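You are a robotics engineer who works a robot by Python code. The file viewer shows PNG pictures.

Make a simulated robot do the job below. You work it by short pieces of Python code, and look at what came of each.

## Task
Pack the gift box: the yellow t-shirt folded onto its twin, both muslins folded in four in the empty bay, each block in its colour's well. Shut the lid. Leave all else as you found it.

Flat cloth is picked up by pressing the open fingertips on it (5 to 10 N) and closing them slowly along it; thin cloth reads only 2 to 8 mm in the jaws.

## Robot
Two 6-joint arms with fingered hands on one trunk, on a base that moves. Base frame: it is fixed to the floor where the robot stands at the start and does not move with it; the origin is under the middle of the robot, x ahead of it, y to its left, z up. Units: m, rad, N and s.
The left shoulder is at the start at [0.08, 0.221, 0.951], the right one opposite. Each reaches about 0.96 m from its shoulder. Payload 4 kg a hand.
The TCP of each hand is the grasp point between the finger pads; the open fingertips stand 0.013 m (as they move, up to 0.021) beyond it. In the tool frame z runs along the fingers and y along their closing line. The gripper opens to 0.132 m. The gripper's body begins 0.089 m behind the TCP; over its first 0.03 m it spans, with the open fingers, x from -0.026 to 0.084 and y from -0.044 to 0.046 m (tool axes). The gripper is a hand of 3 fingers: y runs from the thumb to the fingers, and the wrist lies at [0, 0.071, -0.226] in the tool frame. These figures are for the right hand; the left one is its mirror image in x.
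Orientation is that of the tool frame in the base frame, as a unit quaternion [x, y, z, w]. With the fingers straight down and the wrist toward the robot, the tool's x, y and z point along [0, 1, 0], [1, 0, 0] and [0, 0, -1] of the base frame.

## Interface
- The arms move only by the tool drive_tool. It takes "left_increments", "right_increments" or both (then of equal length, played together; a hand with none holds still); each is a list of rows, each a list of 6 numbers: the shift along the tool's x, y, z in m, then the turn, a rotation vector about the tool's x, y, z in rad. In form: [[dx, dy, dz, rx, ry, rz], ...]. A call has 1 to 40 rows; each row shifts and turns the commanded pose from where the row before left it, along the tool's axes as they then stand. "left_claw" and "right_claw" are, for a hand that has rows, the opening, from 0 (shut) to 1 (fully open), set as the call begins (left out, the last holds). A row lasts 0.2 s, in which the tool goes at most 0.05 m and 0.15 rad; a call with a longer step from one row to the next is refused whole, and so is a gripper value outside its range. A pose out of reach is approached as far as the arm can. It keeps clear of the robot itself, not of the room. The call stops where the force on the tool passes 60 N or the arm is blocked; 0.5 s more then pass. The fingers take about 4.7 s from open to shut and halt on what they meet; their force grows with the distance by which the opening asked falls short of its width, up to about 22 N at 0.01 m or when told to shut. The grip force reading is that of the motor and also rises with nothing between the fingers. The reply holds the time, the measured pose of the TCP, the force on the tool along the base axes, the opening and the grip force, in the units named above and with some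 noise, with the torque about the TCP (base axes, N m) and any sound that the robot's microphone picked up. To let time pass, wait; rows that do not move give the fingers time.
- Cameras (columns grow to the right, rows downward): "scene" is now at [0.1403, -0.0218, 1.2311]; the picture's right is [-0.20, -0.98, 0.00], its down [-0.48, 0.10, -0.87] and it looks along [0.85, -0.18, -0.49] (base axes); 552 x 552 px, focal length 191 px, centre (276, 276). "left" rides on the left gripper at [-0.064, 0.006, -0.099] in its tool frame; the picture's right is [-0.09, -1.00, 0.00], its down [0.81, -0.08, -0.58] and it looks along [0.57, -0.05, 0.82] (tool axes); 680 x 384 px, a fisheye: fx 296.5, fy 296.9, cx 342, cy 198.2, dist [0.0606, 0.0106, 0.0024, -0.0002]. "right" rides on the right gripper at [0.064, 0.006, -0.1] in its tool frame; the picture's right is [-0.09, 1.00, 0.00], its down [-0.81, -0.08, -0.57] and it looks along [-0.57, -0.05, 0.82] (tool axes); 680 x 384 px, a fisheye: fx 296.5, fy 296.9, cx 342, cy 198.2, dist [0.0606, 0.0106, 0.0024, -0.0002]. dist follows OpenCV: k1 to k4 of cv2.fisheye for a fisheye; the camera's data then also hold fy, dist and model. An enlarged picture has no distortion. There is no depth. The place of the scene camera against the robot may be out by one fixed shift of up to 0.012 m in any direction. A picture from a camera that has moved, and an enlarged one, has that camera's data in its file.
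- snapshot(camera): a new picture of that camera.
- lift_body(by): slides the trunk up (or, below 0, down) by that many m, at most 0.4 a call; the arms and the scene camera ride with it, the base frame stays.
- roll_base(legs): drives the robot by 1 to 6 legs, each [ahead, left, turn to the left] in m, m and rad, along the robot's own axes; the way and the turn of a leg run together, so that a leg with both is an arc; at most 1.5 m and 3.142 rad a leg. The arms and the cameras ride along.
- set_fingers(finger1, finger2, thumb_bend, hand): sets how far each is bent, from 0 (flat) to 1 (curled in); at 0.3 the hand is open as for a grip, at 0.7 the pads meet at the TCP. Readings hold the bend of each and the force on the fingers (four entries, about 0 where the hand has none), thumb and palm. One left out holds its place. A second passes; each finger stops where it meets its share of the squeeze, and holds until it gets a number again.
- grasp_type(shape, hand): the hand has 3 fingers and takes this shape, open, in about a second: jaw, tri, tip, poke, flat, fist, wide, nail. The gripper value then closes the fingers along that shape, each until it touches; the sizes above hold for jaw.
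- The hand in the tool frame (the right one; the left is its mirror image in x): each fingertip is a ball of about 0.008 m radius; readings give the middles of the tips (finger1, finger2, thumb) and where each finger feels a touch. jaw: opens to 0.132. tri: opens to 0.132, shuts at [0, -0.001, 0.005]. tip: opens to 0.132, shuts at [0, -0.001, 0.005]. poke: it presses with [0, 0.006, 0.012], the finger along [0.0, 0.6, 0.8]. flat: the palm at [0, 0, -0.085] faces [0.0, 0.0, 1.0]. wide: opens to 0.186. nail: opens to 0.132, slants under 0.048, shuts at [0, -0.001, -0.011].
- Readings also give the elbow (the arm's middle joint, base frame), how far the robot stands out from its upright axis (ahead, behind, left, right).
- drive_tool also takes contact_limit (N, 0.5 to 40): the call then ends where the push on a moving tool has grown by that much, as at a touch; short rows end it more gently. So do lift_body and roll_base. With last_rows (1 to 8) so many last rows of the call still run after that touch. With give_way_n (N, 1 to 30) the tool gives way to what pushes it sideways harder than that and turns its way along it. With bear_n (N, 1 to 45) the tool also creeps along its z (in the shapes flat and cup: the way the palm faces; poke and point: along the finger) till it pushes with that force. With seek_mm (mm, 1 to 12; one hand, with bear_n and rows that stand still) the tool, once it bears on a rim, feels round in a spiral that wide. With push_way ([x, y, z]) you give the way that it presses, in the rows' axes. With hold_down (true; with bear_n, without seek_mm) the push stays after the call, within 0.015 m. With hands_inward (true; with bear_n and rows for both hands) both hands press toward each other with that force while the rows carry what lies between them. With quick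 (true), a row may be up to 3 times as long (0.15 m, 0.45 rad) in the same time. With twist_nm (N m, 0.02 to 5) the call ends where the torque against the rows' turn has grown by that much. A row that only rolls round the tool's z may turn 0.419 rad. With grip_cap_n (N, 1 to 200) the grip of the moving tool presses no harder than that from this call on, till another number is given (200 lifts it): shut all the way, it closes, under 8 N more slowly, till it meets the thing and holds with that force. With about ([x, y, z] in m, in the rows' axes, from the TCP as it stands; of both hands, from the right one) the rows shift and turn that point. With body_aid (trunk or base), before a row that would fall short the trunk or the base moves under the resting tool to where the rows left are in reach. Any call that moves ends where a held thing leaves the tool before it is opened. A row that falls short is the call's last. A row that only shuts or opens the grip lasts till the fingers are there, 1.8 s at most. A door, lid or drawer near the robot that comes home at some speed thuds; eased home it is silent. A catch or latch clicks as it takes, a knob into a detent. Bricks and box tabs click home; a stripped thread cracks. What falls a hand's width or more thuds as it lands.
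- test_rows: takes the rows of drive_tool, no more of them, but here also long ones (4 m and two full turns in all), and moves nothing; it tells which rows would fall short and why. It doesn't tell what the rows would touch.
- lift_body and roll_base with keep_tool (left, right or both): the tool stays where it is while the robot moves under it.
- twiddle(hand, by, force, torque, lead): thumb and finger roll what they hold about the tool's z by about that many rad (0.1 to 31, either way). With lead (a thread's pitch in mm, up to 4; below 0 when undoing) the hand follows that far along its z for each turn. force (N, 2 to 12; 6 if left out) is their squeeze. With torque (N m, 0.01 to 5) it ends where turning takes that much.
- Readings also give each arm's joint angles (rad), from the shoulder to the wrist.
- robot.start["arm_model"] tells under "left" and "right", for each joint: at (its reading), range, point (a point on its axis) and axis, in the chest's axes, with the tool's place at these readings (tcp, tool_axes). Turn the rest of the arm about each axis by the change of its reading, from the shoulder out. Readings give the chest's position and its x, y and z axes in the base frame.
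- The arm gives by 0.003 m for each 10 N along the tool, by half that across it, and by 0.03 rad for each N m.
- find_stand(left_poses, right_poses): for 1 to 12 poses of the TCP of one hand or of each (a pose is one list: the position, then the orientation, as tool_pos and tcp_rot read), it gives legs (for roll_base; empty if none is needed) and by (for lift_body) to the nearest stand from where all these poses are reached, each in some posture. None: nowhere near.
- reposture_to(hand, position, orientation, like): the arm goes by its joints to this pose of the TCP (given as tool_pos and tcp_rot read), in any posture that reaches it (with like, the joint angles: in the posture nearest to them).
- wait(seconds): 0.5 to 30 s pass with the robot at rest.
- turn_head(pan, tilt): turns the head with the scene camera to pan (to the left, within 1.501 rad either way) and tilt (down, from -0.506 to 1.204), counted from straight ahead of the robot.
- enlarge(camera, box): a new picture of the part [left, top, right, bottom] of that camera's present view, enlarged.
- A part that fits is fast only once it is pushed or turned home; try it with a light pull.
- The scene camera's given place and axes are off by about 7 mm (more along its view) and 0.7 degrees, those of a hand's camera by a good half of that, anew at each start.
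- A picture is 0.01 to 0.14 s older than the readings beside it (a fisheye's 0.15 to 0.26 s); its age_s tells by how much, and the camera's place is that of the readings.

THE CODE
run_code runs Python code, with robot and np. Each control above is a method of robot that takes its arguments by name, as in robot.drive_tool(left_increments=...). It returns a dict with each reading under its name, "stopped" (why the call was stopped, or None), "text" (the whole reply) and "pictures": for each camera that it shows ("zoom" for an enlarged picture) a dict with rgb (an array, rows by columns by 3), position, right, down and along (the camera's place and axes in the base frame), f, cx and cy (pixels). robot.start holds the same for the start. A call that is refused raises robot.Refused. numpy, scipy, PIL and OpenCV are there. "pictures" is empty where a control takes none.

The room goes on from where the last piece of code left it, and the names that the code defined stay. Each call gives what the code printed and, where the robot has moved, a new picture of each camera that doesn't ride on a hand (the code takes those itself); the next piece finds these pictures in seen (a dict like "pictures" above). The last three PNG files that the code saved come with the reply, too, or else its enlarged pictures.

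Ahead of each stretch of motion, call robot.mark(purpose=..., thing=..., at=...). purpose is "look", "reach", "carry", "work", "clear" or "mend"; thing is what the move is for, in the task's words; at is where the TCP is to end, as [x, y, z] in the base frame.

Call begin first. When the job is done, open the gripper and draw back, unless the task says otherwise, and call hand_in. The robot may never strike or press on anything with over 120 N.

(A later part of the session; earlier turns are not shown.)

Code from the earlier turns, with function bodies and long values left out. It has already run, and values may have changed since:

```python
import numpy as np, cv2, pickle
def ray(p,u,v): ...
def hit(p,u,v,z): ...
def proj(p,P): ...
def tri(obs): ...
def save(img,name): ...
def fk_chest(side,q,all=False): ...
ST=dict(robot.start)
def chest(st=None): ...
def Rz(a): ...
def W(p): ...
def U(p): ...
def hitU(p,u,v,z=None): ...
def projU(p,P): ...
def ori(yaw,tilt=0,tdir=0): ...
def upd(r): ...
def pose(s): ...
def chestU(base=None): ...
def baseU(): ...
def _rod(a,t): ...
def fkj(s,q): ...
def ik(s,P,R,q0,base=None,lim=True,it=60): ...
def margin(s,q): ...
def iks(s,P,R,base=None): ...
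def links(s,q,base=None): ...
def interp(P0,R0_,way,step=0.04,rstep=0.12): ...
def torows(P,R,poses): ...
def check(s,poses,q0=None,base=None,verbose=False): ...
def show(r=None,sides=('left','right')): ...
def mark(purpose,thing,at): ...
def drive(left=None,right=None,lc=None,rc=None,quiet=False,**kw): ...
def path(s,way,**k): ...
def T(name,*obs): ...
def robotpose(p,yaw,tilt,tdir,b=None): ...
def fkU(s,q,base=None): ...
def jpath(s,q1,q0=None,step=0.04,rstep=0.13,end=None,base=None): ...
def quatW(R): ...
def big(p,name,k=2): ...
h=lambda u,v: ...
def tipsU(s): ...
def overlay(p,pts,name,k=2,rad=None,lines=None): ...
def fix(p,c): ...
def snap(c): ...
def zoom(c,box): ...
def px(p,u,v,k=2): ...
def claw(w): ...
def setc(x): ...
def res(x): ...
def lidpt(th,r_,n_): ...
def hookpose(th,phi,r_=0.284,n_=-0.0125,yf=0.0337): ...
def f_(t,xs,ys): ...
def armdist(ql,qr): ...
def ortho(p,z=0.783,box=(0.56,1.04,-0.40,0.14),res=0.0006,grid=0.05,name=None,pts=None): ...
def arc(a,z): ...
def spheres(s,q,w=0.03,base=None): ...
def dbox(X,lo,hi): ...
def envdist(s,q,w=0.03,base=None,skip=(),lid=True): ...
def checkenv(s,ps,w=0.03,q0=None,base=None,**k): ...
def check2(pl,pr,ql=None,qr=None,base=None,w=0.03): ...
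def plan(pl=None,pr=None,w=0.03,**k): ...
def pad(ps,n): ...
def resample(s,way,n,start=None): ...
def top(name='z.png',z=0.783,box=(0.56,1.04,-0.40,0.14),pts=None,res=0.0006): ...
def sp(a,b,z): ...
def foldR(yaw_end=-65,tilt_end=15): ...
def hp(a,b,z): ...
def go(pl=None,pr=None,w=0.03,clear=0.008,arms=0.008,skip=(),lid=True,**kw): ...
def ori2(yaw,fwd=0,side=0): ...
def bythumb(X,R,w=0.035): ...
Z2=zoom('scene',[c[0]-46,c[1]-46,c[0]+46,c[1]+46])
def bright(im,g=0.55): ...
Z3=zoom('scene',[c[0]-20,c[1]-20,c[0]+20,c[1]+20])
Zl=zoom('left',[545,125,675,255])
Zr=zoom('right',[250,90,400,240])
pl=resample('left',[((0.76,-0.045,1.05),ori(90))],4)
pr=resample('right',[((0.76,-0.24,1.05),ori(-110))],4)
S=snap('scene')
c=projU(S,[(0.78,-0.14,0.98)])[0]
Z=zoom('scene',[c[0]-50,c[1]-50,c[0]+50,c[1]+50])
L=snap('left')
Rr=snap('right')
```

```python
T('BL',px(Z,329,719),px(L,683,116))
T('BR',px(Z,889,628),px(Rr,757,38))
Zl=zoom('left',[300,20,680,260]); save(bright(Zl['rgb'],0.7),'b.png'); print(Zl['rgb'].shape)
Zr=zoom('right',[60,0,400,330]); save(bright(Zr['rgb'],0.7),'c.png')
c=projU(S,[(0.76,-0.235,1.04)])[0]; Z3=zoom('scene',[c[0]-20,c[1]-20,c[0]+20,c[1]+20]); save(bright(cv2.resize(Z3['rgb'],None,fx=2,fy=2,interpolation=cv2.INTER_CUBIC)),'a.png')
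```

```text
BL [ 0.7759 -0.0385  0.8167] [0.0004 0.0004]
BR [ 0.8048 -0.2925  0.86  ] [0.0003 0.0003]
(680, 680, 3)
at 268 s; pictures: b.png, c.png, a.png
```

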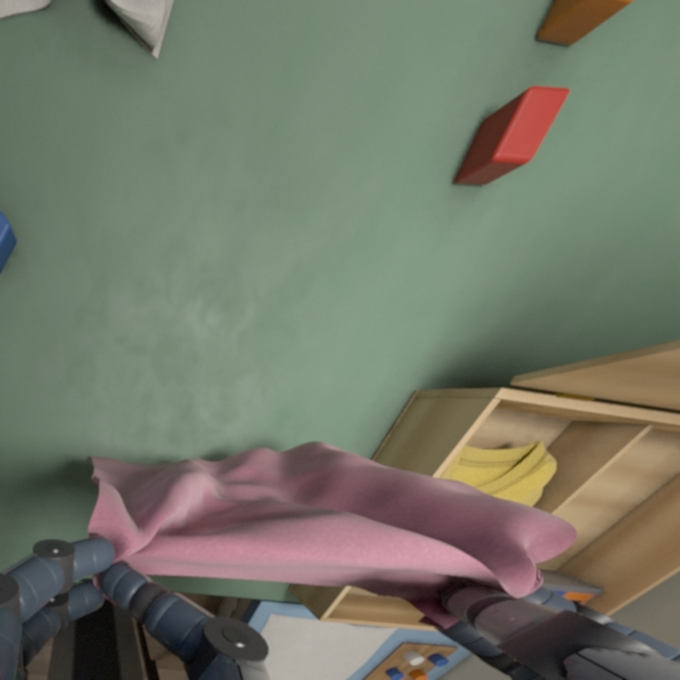

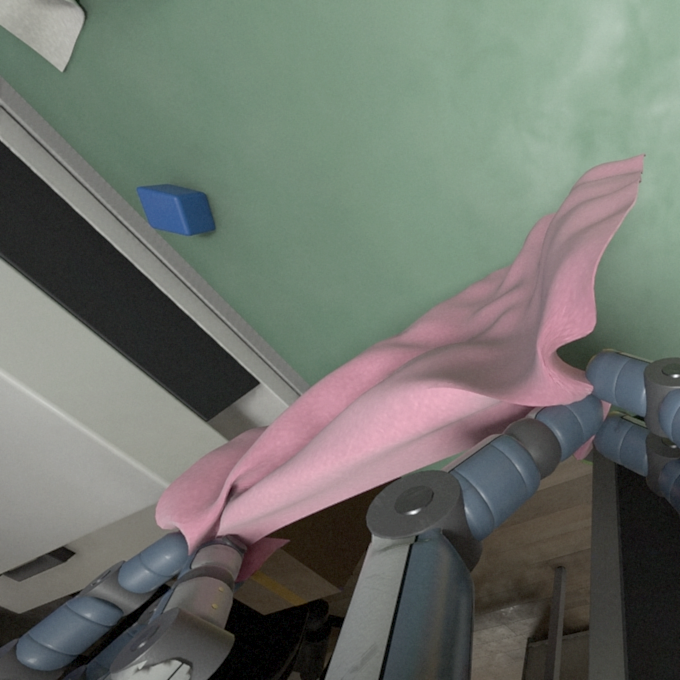

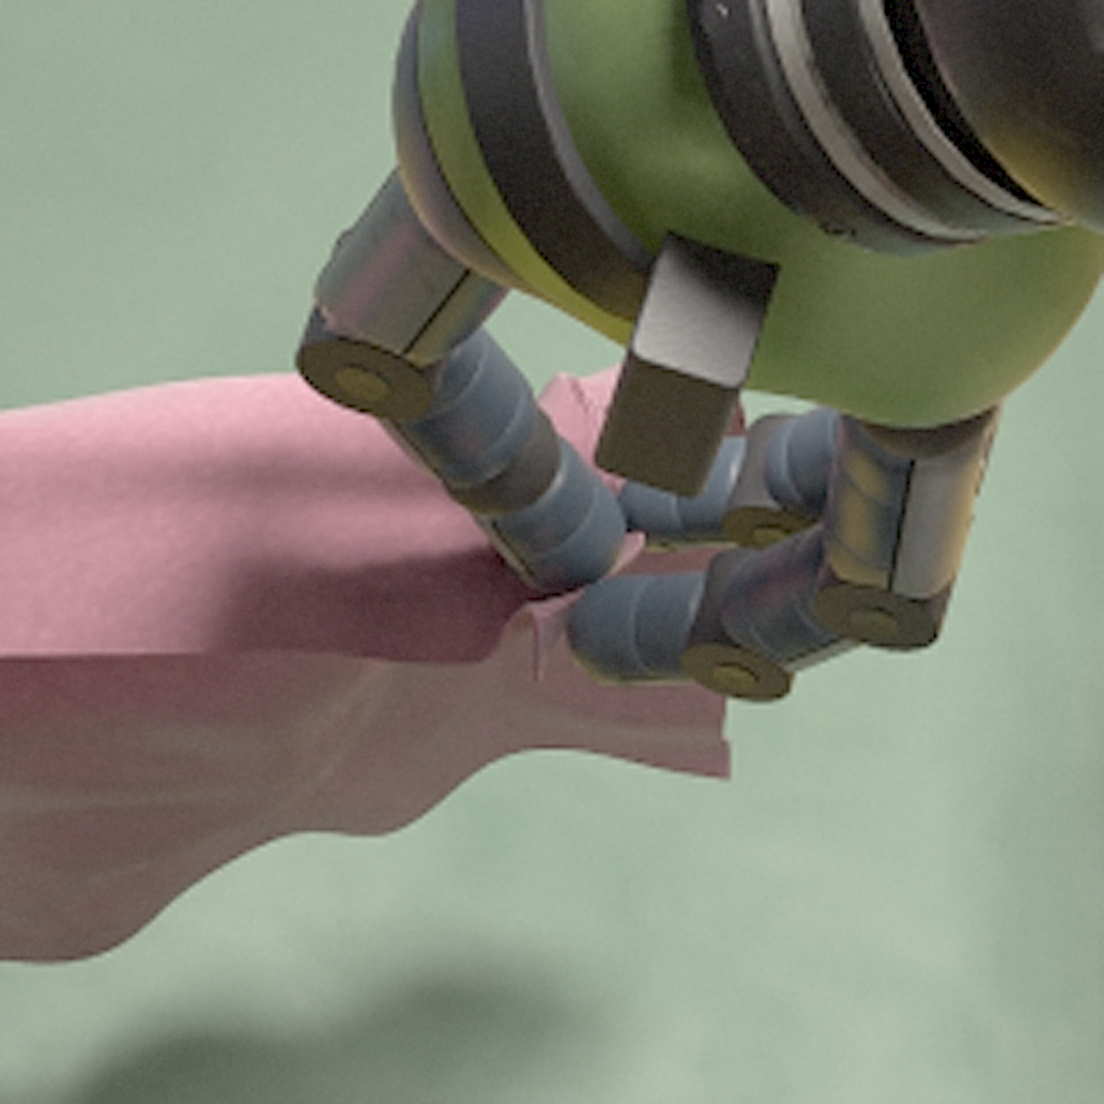

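```python
mark('work','pink muslin',(0.94,-0.144,0.85))
RL=ori(90); RR=ori(-110)
wl=[((0.745,-0.05,1.02),RL,3),((0.785,-0.05,1.005),RL,3),((0.84,-0.05,0.965),RL,4),((0.90,-0.05,0.91),RL,5),((0.94,-0.05,0.872),RL,4)]
wr=[((0.74,-0.236,0.988),RR,3),((0.78,-0.236,0.973),RR,3),((0.835,-0.236,0.933),RR,4),((0.89,-0.236,0.882),RR,5),((0.925,-0.236,0.85),RR,4)]
pl=path('left',wl); pr=path('right',wr)
plan(pl,pr,w=0.0)
r=go(pl,pr,w=0.0)
Z=top('a.png',0.783,(0.62,1.10,-0.40,0.14))
L=snap('left'); big(L,'b.png'); Rr=snap('right'); big(Rr,'c.png')
```

```text
left n 19 err 0.0002 margin 0.19 dq 0.12 q [-0.17  0.55  0.    0.82  0.72 -1.31  1.56] step 0.017 0.00 [(0.093, 'tmid', 'table', 18), (0.123, 'knu', 'shelf', 14)]
right n 19 err 0.0 margin 0.31 dq 0.08 q [-0.05  0.38  0.    1.02  0.69 -1.18  1.78] step 0.022 0.00 [(0.017, 'wrist', 'lid', 18)]
arms (0.079, 'tknu', 'tknu', 16)
left n 19 err 0.0002 margin 0.19 dq 0.12 [(0.093, 'tmid', 'table', 18), (0.123, 'knu', 'shelf', 14)]
right n 19 err 0.0 margin 0.31 dq 0.08 [(0.017, 'wrist', 'lid', 18)]
arms (0.079, 'tknu', 'tknu', 16)
stopped: None t 272.0 
left P [ 0.9405 -0.0489  0.8709] yaw 90.0 z [-0.  0. -1.] w 0.0 ff 21.9 F [ 0.2 -0.5  0.5] q [-0.17  0.53  0.    0.86  0.71 -1.33  1.58]
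right P [ 0.9258 -0.2364  0.8483] yaw -109.8 z [-0.01 -0.   -1.  ] w 0.0 ff 22.0 F [-0.2  0.5  0.2] q [-0.05  0.37  0.    1.04  0.69 -1.19  1.78]
at 272 s; pictures: scene, a.png, b.png, c.png
```

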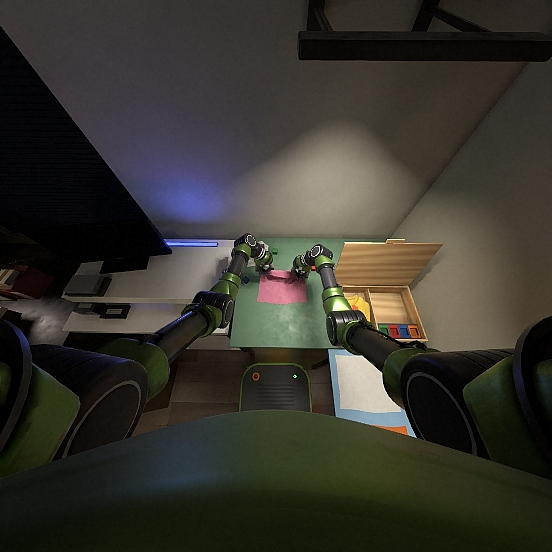

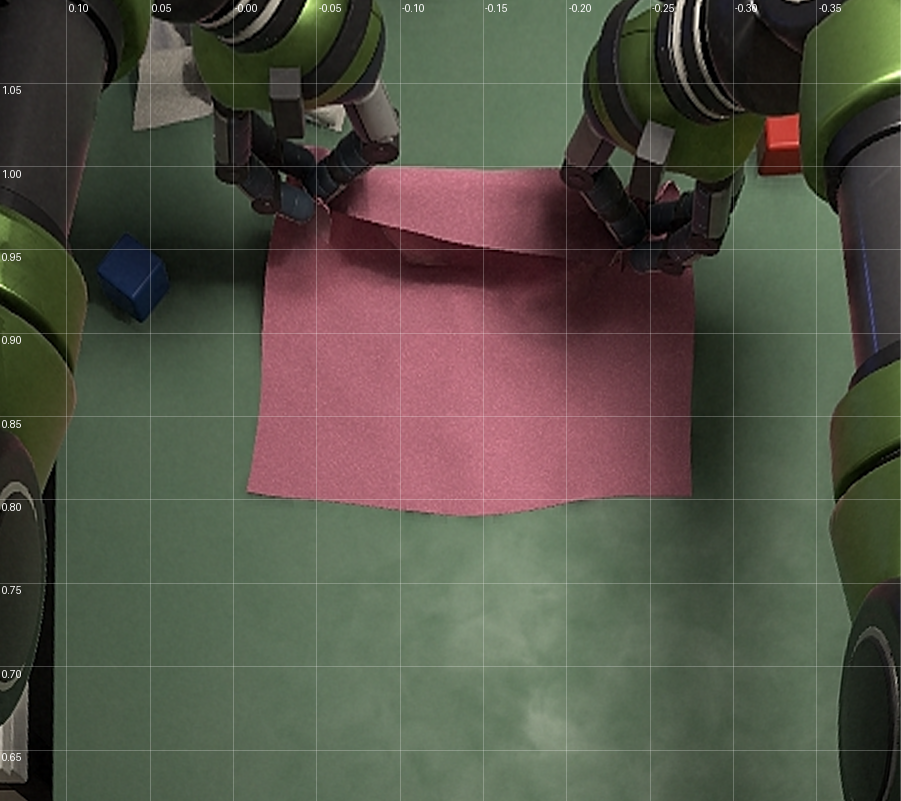

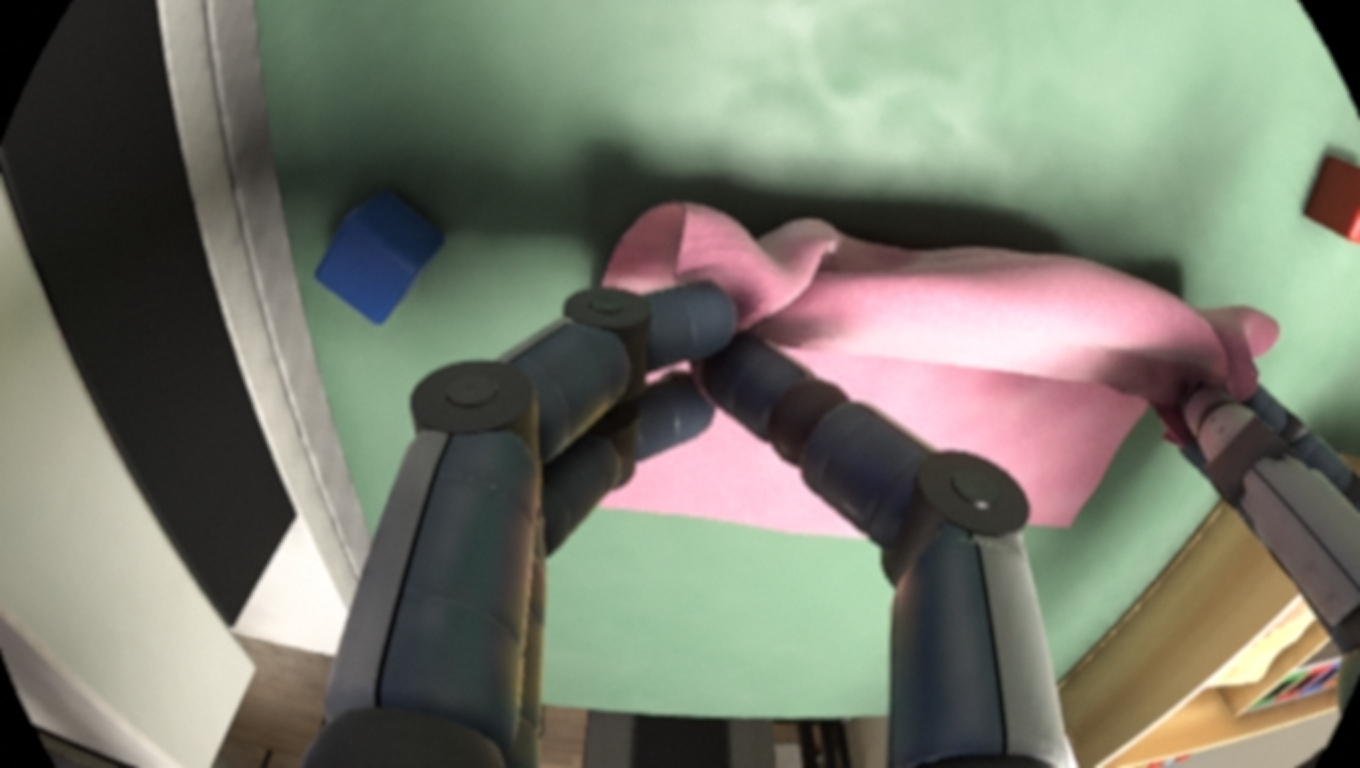

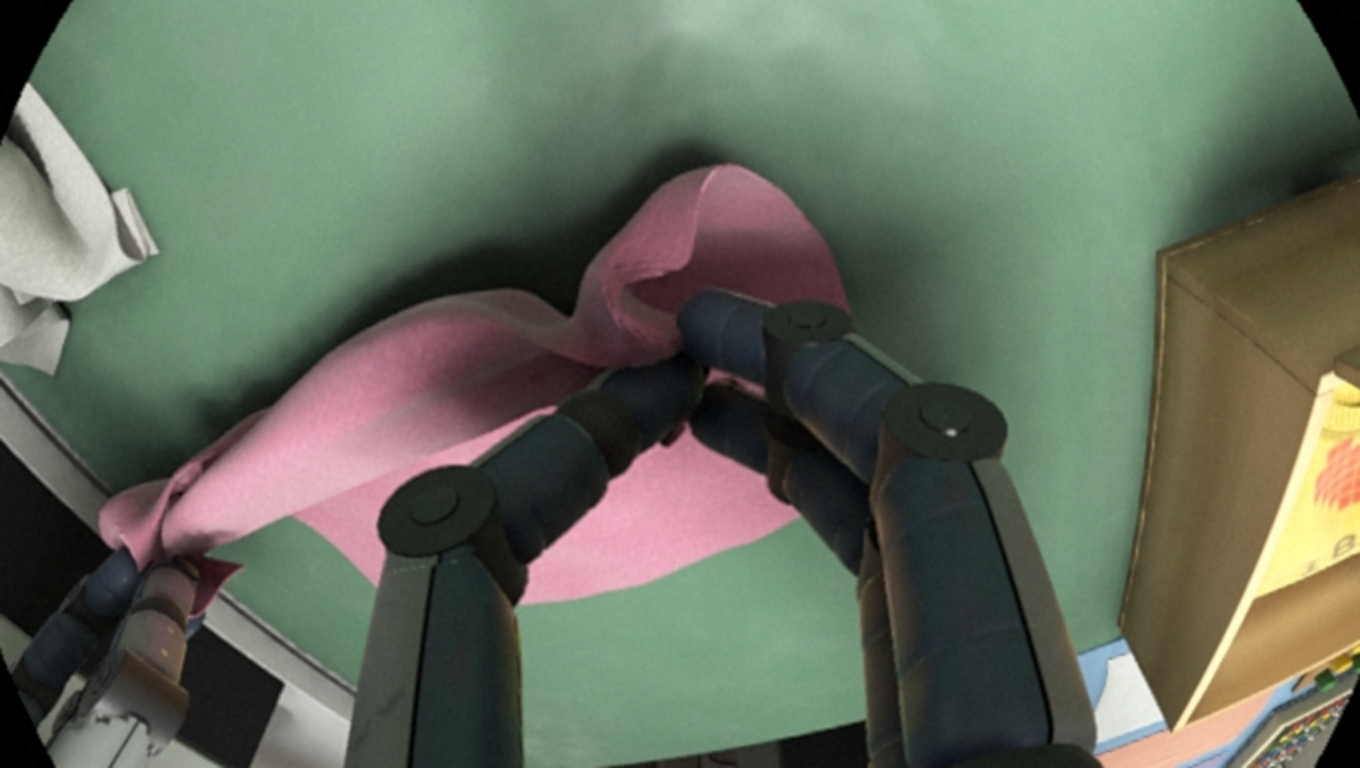

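```python
mark('work','pink muslin',(0.82,-0.144,0.805))
wl=[((0.89,-0.05,0.865),RL,4),((0.845,-0.05,0.84),RL,4),((0.818,-0.05,0.808),RL,4)]
wr=[((0.89,-0.238,0.85),RR,4),((0.85,-0.238,0.834),RR,4),((0.822,-0.238,0.808),RR,4)]
pl=path('left',wl); pr=path('right',wr)
r=go(pl,pr,w=0.0)
Z=top('a.png',0.785,(0.72,1.04,-0.34,0.06),res=0.0004)
L=snap('left'); big(L,'b.png'); Rr=snap('right'); big(Rr,'c.png')
```

```text
left n 12 err 0.0002 margin 0.63 dq 0.07 [(0.029, 'tmid', 'table', 11)]
right n 12 err 0.0002 margin 0.78 dq 0.05 [(0.018, 'wrist', 'lid', 0), (0.029, 'tmid', 'table', 11)]
arms (0.08, 'tknu', 'tknu', 0)
stopped: None t 275.0 
left P [ 0.8174 -0.0499  0.8081] yaw 90.0 z [ 0.  0. -1.] w 0.0 ff 21.7 F [ 1.9 -0.2  0.8] q [-0.22  0.18  0.    1.19  0.71 -1.28  1.6 ]
right P [ 0.8207 -0.2376  0.8082] yaw -109.8 z [ 0. -0. -1.] w 0.0 ff 21.7 F [-0.2  0.2 -0.1] q [-0.06  0.08  0.    1.31  0.69 -1.17  1.78]
at 275 s; pictures: scene, a.png, b.png, c.png
```

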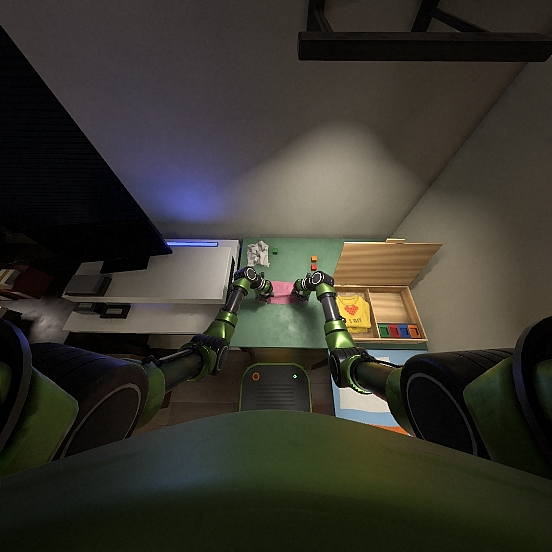

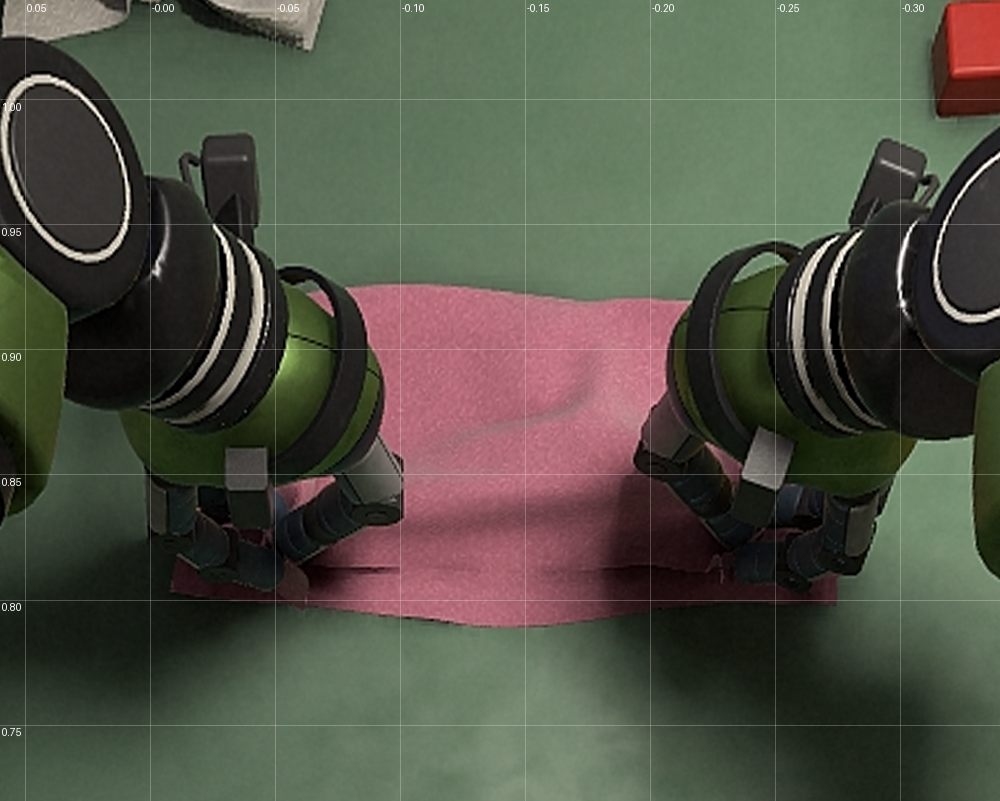

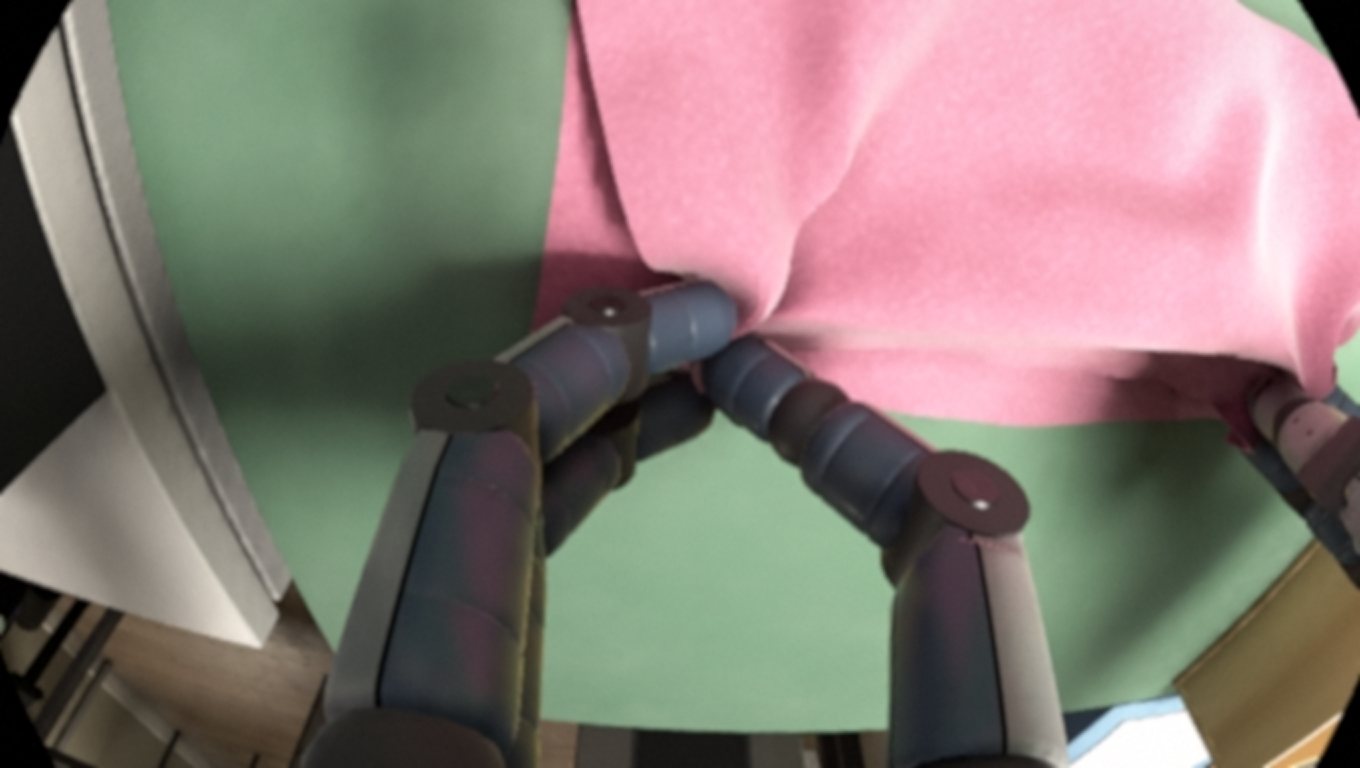

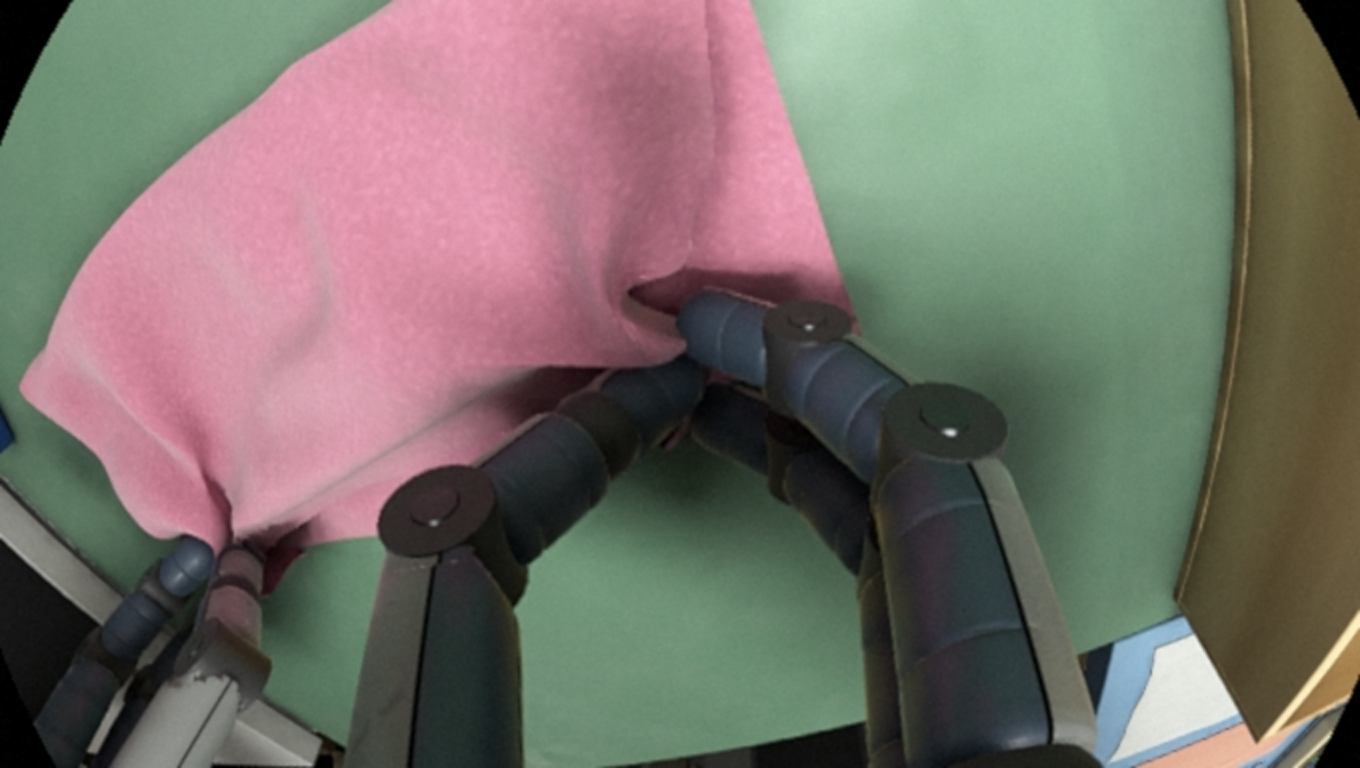

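```python
mark('work','pink muslin',(0.81,-0.144,0.80))
pl=path('left',[((0.809,-0.0495,0.7995),RL,2)]); pr=path('right',[((0.812,-0.2385,0.7995),RR,2)])
r=go(pl,pr,w=0.0)
pl=path('left',[((0.809,-0.045,0.7995),RL,2),((0.809,-0.035,0.7995),RL,2),((0.809,0.008,0.7995),RL,5),((0.809,0.014,0.83),RL,2)])
pr=path('right',[((0.812,-0.243,0.7995),RR,2),((0.812,-0.253,0.7995),RR,2),((0.810,-0.295,0.7995),RR,5),((0.810,-0.297,0.83),RR,2)])
r=go(pl,pr,w=0.02,lc=claw(0.02),rc=claw(0.02))
Z=top('a.png',0.785,(0.72,1.04,-0.34,0.06),res=0.0004)
L=snap('left'); big(L,'b.png'); Rr=snap('right'); big(Rr,'c.png')
```

```text
left n 2 err 0.0001 margin 0.74 dq 0.02 [(0.021, 'tmid', 'table', 1)]
right n 2 err 0.0001 margin 0.85 dq 0.02 [(0.021, 'tmid', 'table', 1)]
arms (0.08, 'tknu', 'tknu', 0)
stopped: None t 275.9 
left P [ 0.8091 -0.0497  0.7997] yaw 90.0 z [ 0.  0. -1.] w 0.0 ff 22.0 F [ 1.1 -0.5  0.9] q [-0.22  0.17  0.    1.18  0.72 -1.26  1.59]
right P [ 0.8125 -0.2385  0.7996] yaw -110.4 z [-0.01 -0.   -1.  ] w 0.0 ff 22.0 F [-0.2  0.8  0.6] q [-0.06  0.07  0.    1.3   0.7  -1.15  1.77]
left n 11 err 0.0001 margin 0.57 dq 0.07 [(0.021, 'mid', 'table', 0)]
right n 11 err 0.0001 margin 0.69 dq 0.06 [(0.02, 'tmid', 'table', 0), (0.029, 'knu', 'bL', 9)]
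arms (0.073, 'tknu', 'tknu', 0)
stopped: None t 278.7 
left P [0.8089 0.0141 0.8295] yaw 90.1 z [-0.  0. -1.] w 0.0202 ff 0.1 F [ 0.8 -0.  -0.2] q [-0.07  0.11  0.    1.34  0.7  -1.44  1.54]
right P [ 0.8101 -0.2976  0.8294] yaw -109.9 z [ 0.    0.01 -1.  ] w 0.0197 ff 0.1 F [-0.1 -0.5  0.1] q [ 0.1   0.04  0.    1.43  0.7  -1.32  1.7 ]
at 279 s; pictures: scene, a.png, b.png, c.png
```

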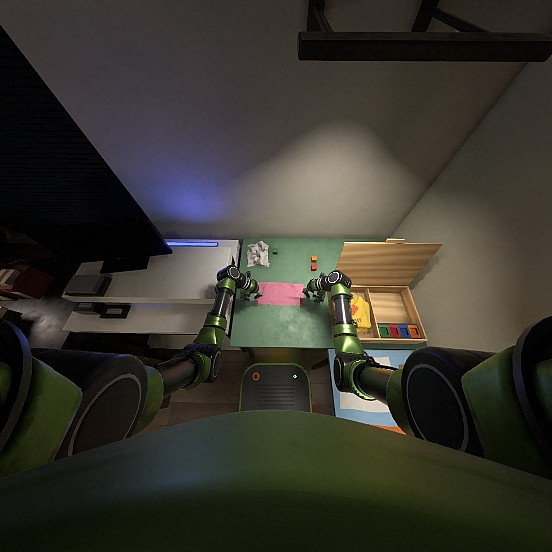

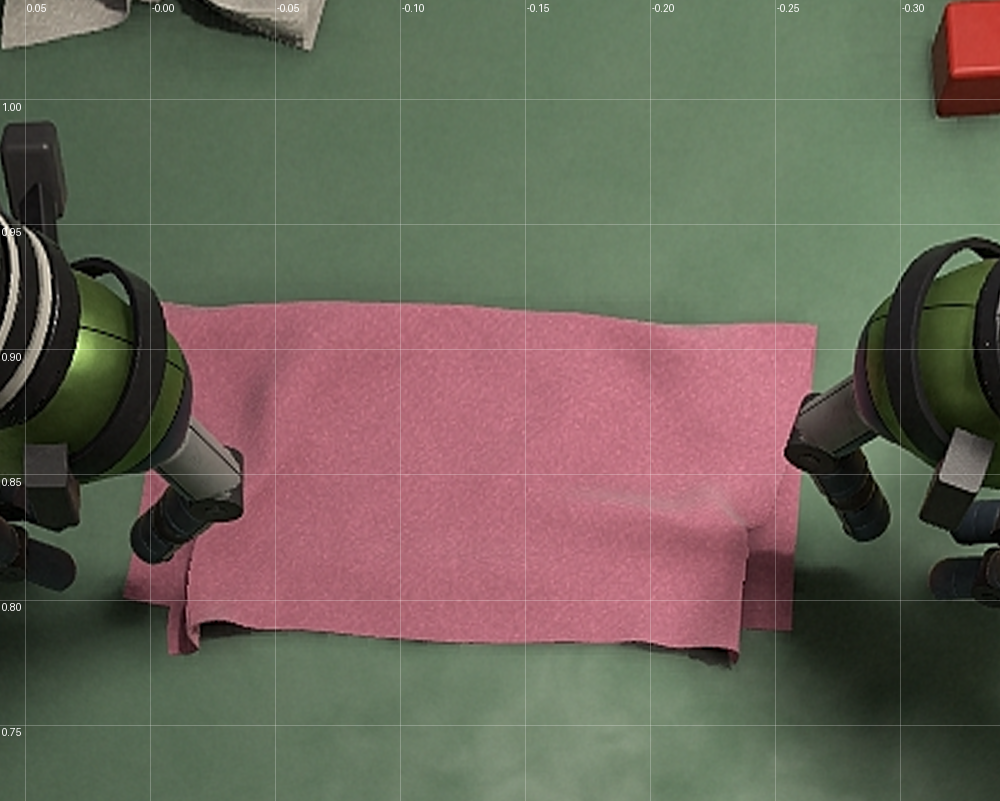

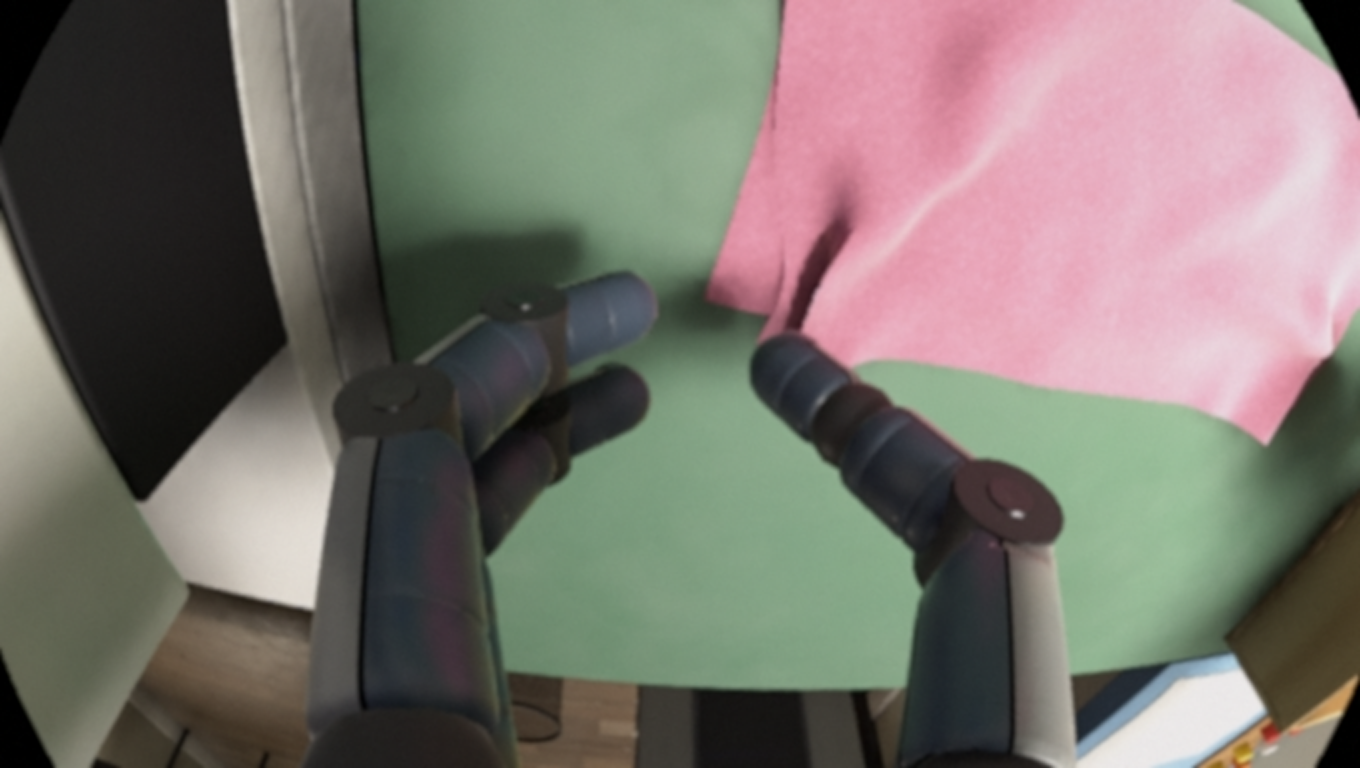

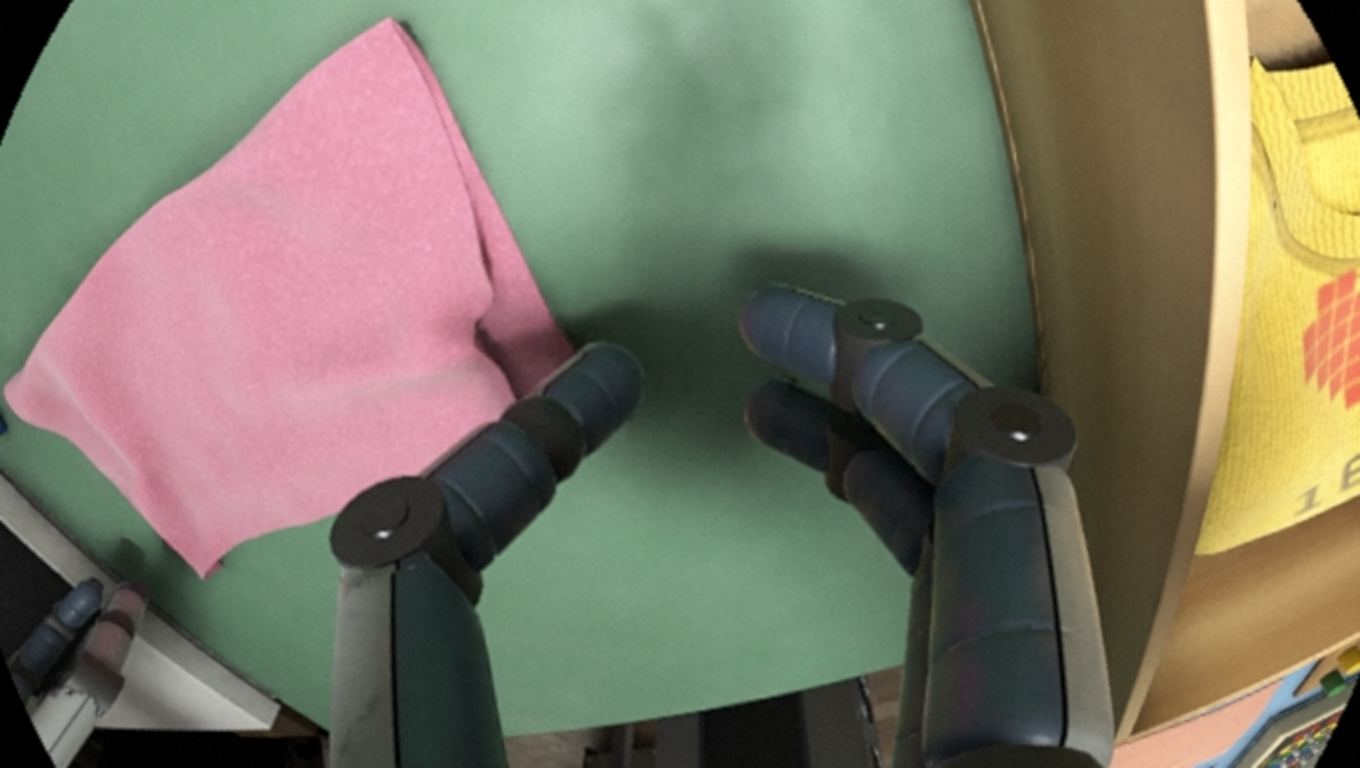

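```python
Pt=np.array([0.852,-0.129,0.80]); RR=ori(-94)
mark('reach','pink muslin',Pt)
pl=path('left',[((0.83,0.03,0.88),RL,3),((0.87,0.035,0.96),RL,4)])
pr=path('right',[((0.825,-0.25,0.85),ori(-105),2),((0.848,-0.15,0.842),RR,4),((0.852,-0.129,0.822),RR,2),(Pt,RR,3)])
r=go(pl,pr,w=0.036,rc=claw(0.036))
r=drive(right=[pose('right')]*6,bear_n=7)
r=drive(right=[pose('right')]*8,rc=0,bear_n=7)
print(ST['right_fingertips'])
Z=top('a.png',0.785,(0.72,1.04,-0.34,0.06),res=0.0004)
L=snap('left'); big(L,'b.png'); Rr=snap('right'); big(Rr,'c.png')
```

```text
left n 7 err 0.0 margin 0.28 dq 0.04 [(0.029, 'knu', 'shelf', 3)]
right n 11 err 0.0002 margin 0.67 dq 0.07 [(0.021, 'mid', 'table', 10), (0.048, 'knu', 'bL', 0), (0.064, 'wrist', 'lid', 1)]
arms (0.065, 'tknu', 'body', 7)
stopped: None t 282.1 
left P [0.8702 0.0352 0.9594] yaw 90.1 z [-0.  0. -1.] w 0.0202 ff 0.2 F [0.8 0.7 0.7] q [-0.02  0.26  0.    1.53  0.71 -1.73  1.72]
right P [ 0.8518 -0.1286  0.8   ] yaw -93.9 z [ 0. -0. -1.] w 0.0344 ff 0.0 F [ 0.1 -0.6  0.2] q [-0.28  0.3   0.    1.    0.72 -1.13  1.66]
stopped: None t 283.5 
right P [ 0.8528 -0.1278  0.7949] yaw -94.0 z [ 0. -0. -1.] w 0.0361 ff 0.0 F [-1.6 -1.4  7.9] q [-0.28  0.32  0.    0.96  0.73 -1.11  1.64]
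stopped: None t 287.6 
right P [ 0.8533 -0.128   0.7935] yaw -94.0 z [ 0.01 -0.   -1.  ] w 0.0046 ff 21.9 F [-0.3 -1.   8.5] q [-0.28  0.32  0.    0.95  0.74 -1.11  1.64]
[[0.0114, 0.0034, 0.0016], [-0.0119, 0.002, 0.0042], [0.0003, -0.0097, 0.0016]]
at 288 s; pictures: scene, a.png, b.png, c.png
```

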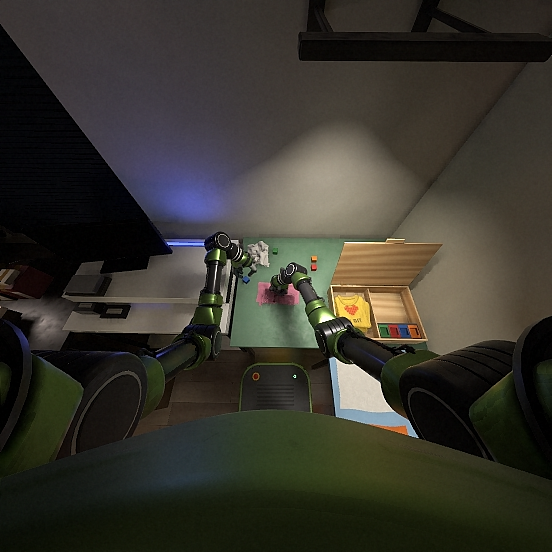

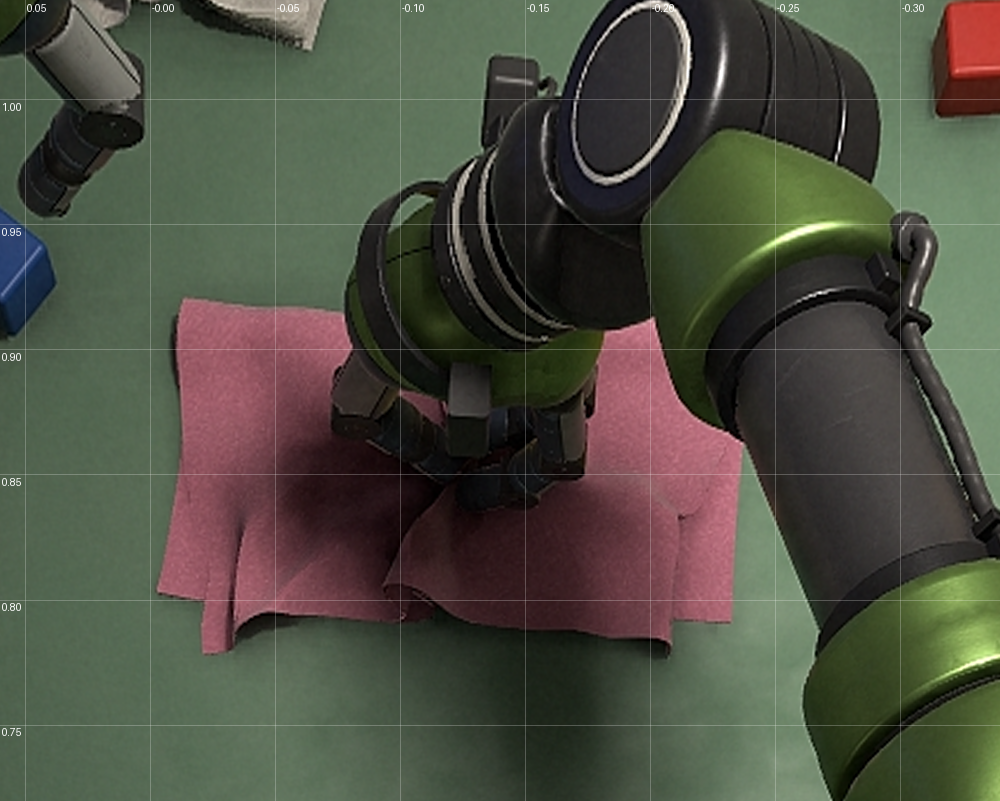

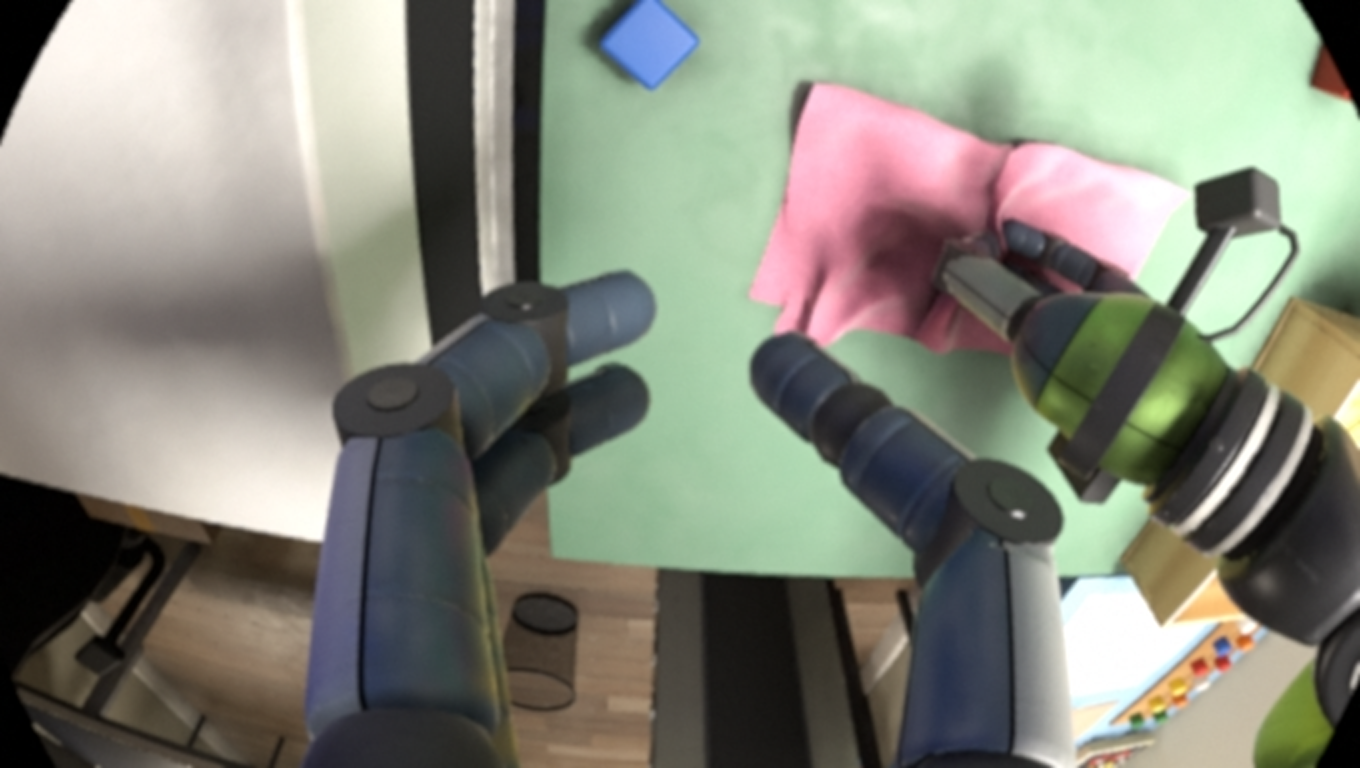

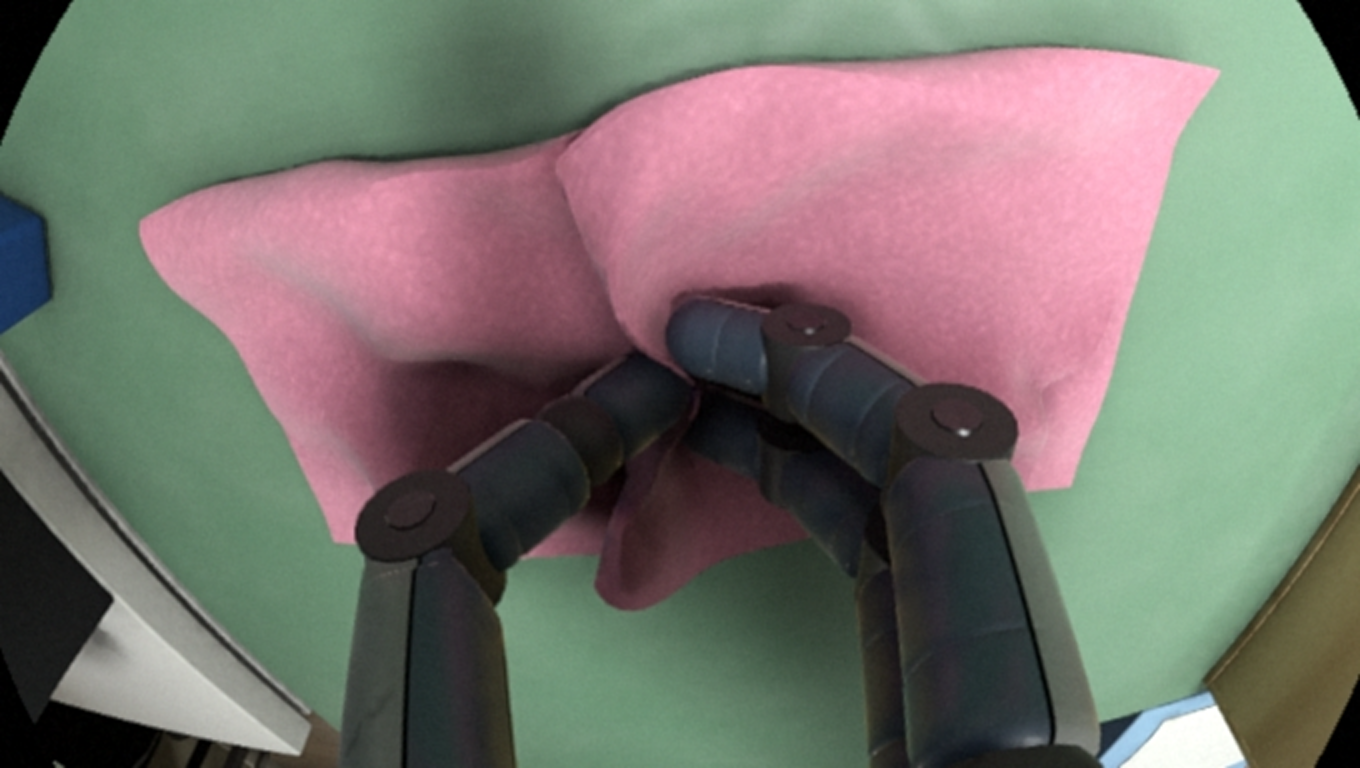

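```python
mark('carry','pink muslin',(0.83,-0.15,1.005))
pr=path('right',[((0.853,-0.128,0.83),RR,3),((0.85,-0.13,0.93),RR,5),((0.83,-0.15,1.005),ori(-105),3)])
r=go(None,pr,w=0.005)
print(ST['right_fingertips'])
S=snap('scene'); c=projU(S,[(0.83,-0.15,0.95)])[0]; Z=zoom('scene',[c[0]-35,c[1]-35,c[0]+35,c[1]+35]); save(bright(cv2.resize(Z['rgb'],None,fx=2,fy=2,interpolation=cv2.INTER_CUBIC),0.7),'a.png')
L=snap('left'); big(L,'b.png'); Rr=snap('right'); big(Rr,'c.png')
```

```text
right n 11 err 0.0 margin 0.45 dq 0.11 [(0.027, 'mid', 'table', 0), (0.135, 'wrist', 'lid', 7)]
arms (0.057, 'tknu', 'tknu', 7)
stopped: None t 290.3 
right P [ 0.8288 -0.15    1.0016] yaw -105.0 z [-0.  0. -1.] w 0.0041 ff 22.3 F [-0.3 -0.3 -0.5] q [-0.26  0.15  0.    1.79  0.59 -1.55  2.21]
[[0.0118, 0.0021, 0.0018], [-0.0119, 0.002, 0.0042], [0.0003, -0.0097, 0.0016]]
at 292 s; pictures: scene, a.png, b.png, c.png
```

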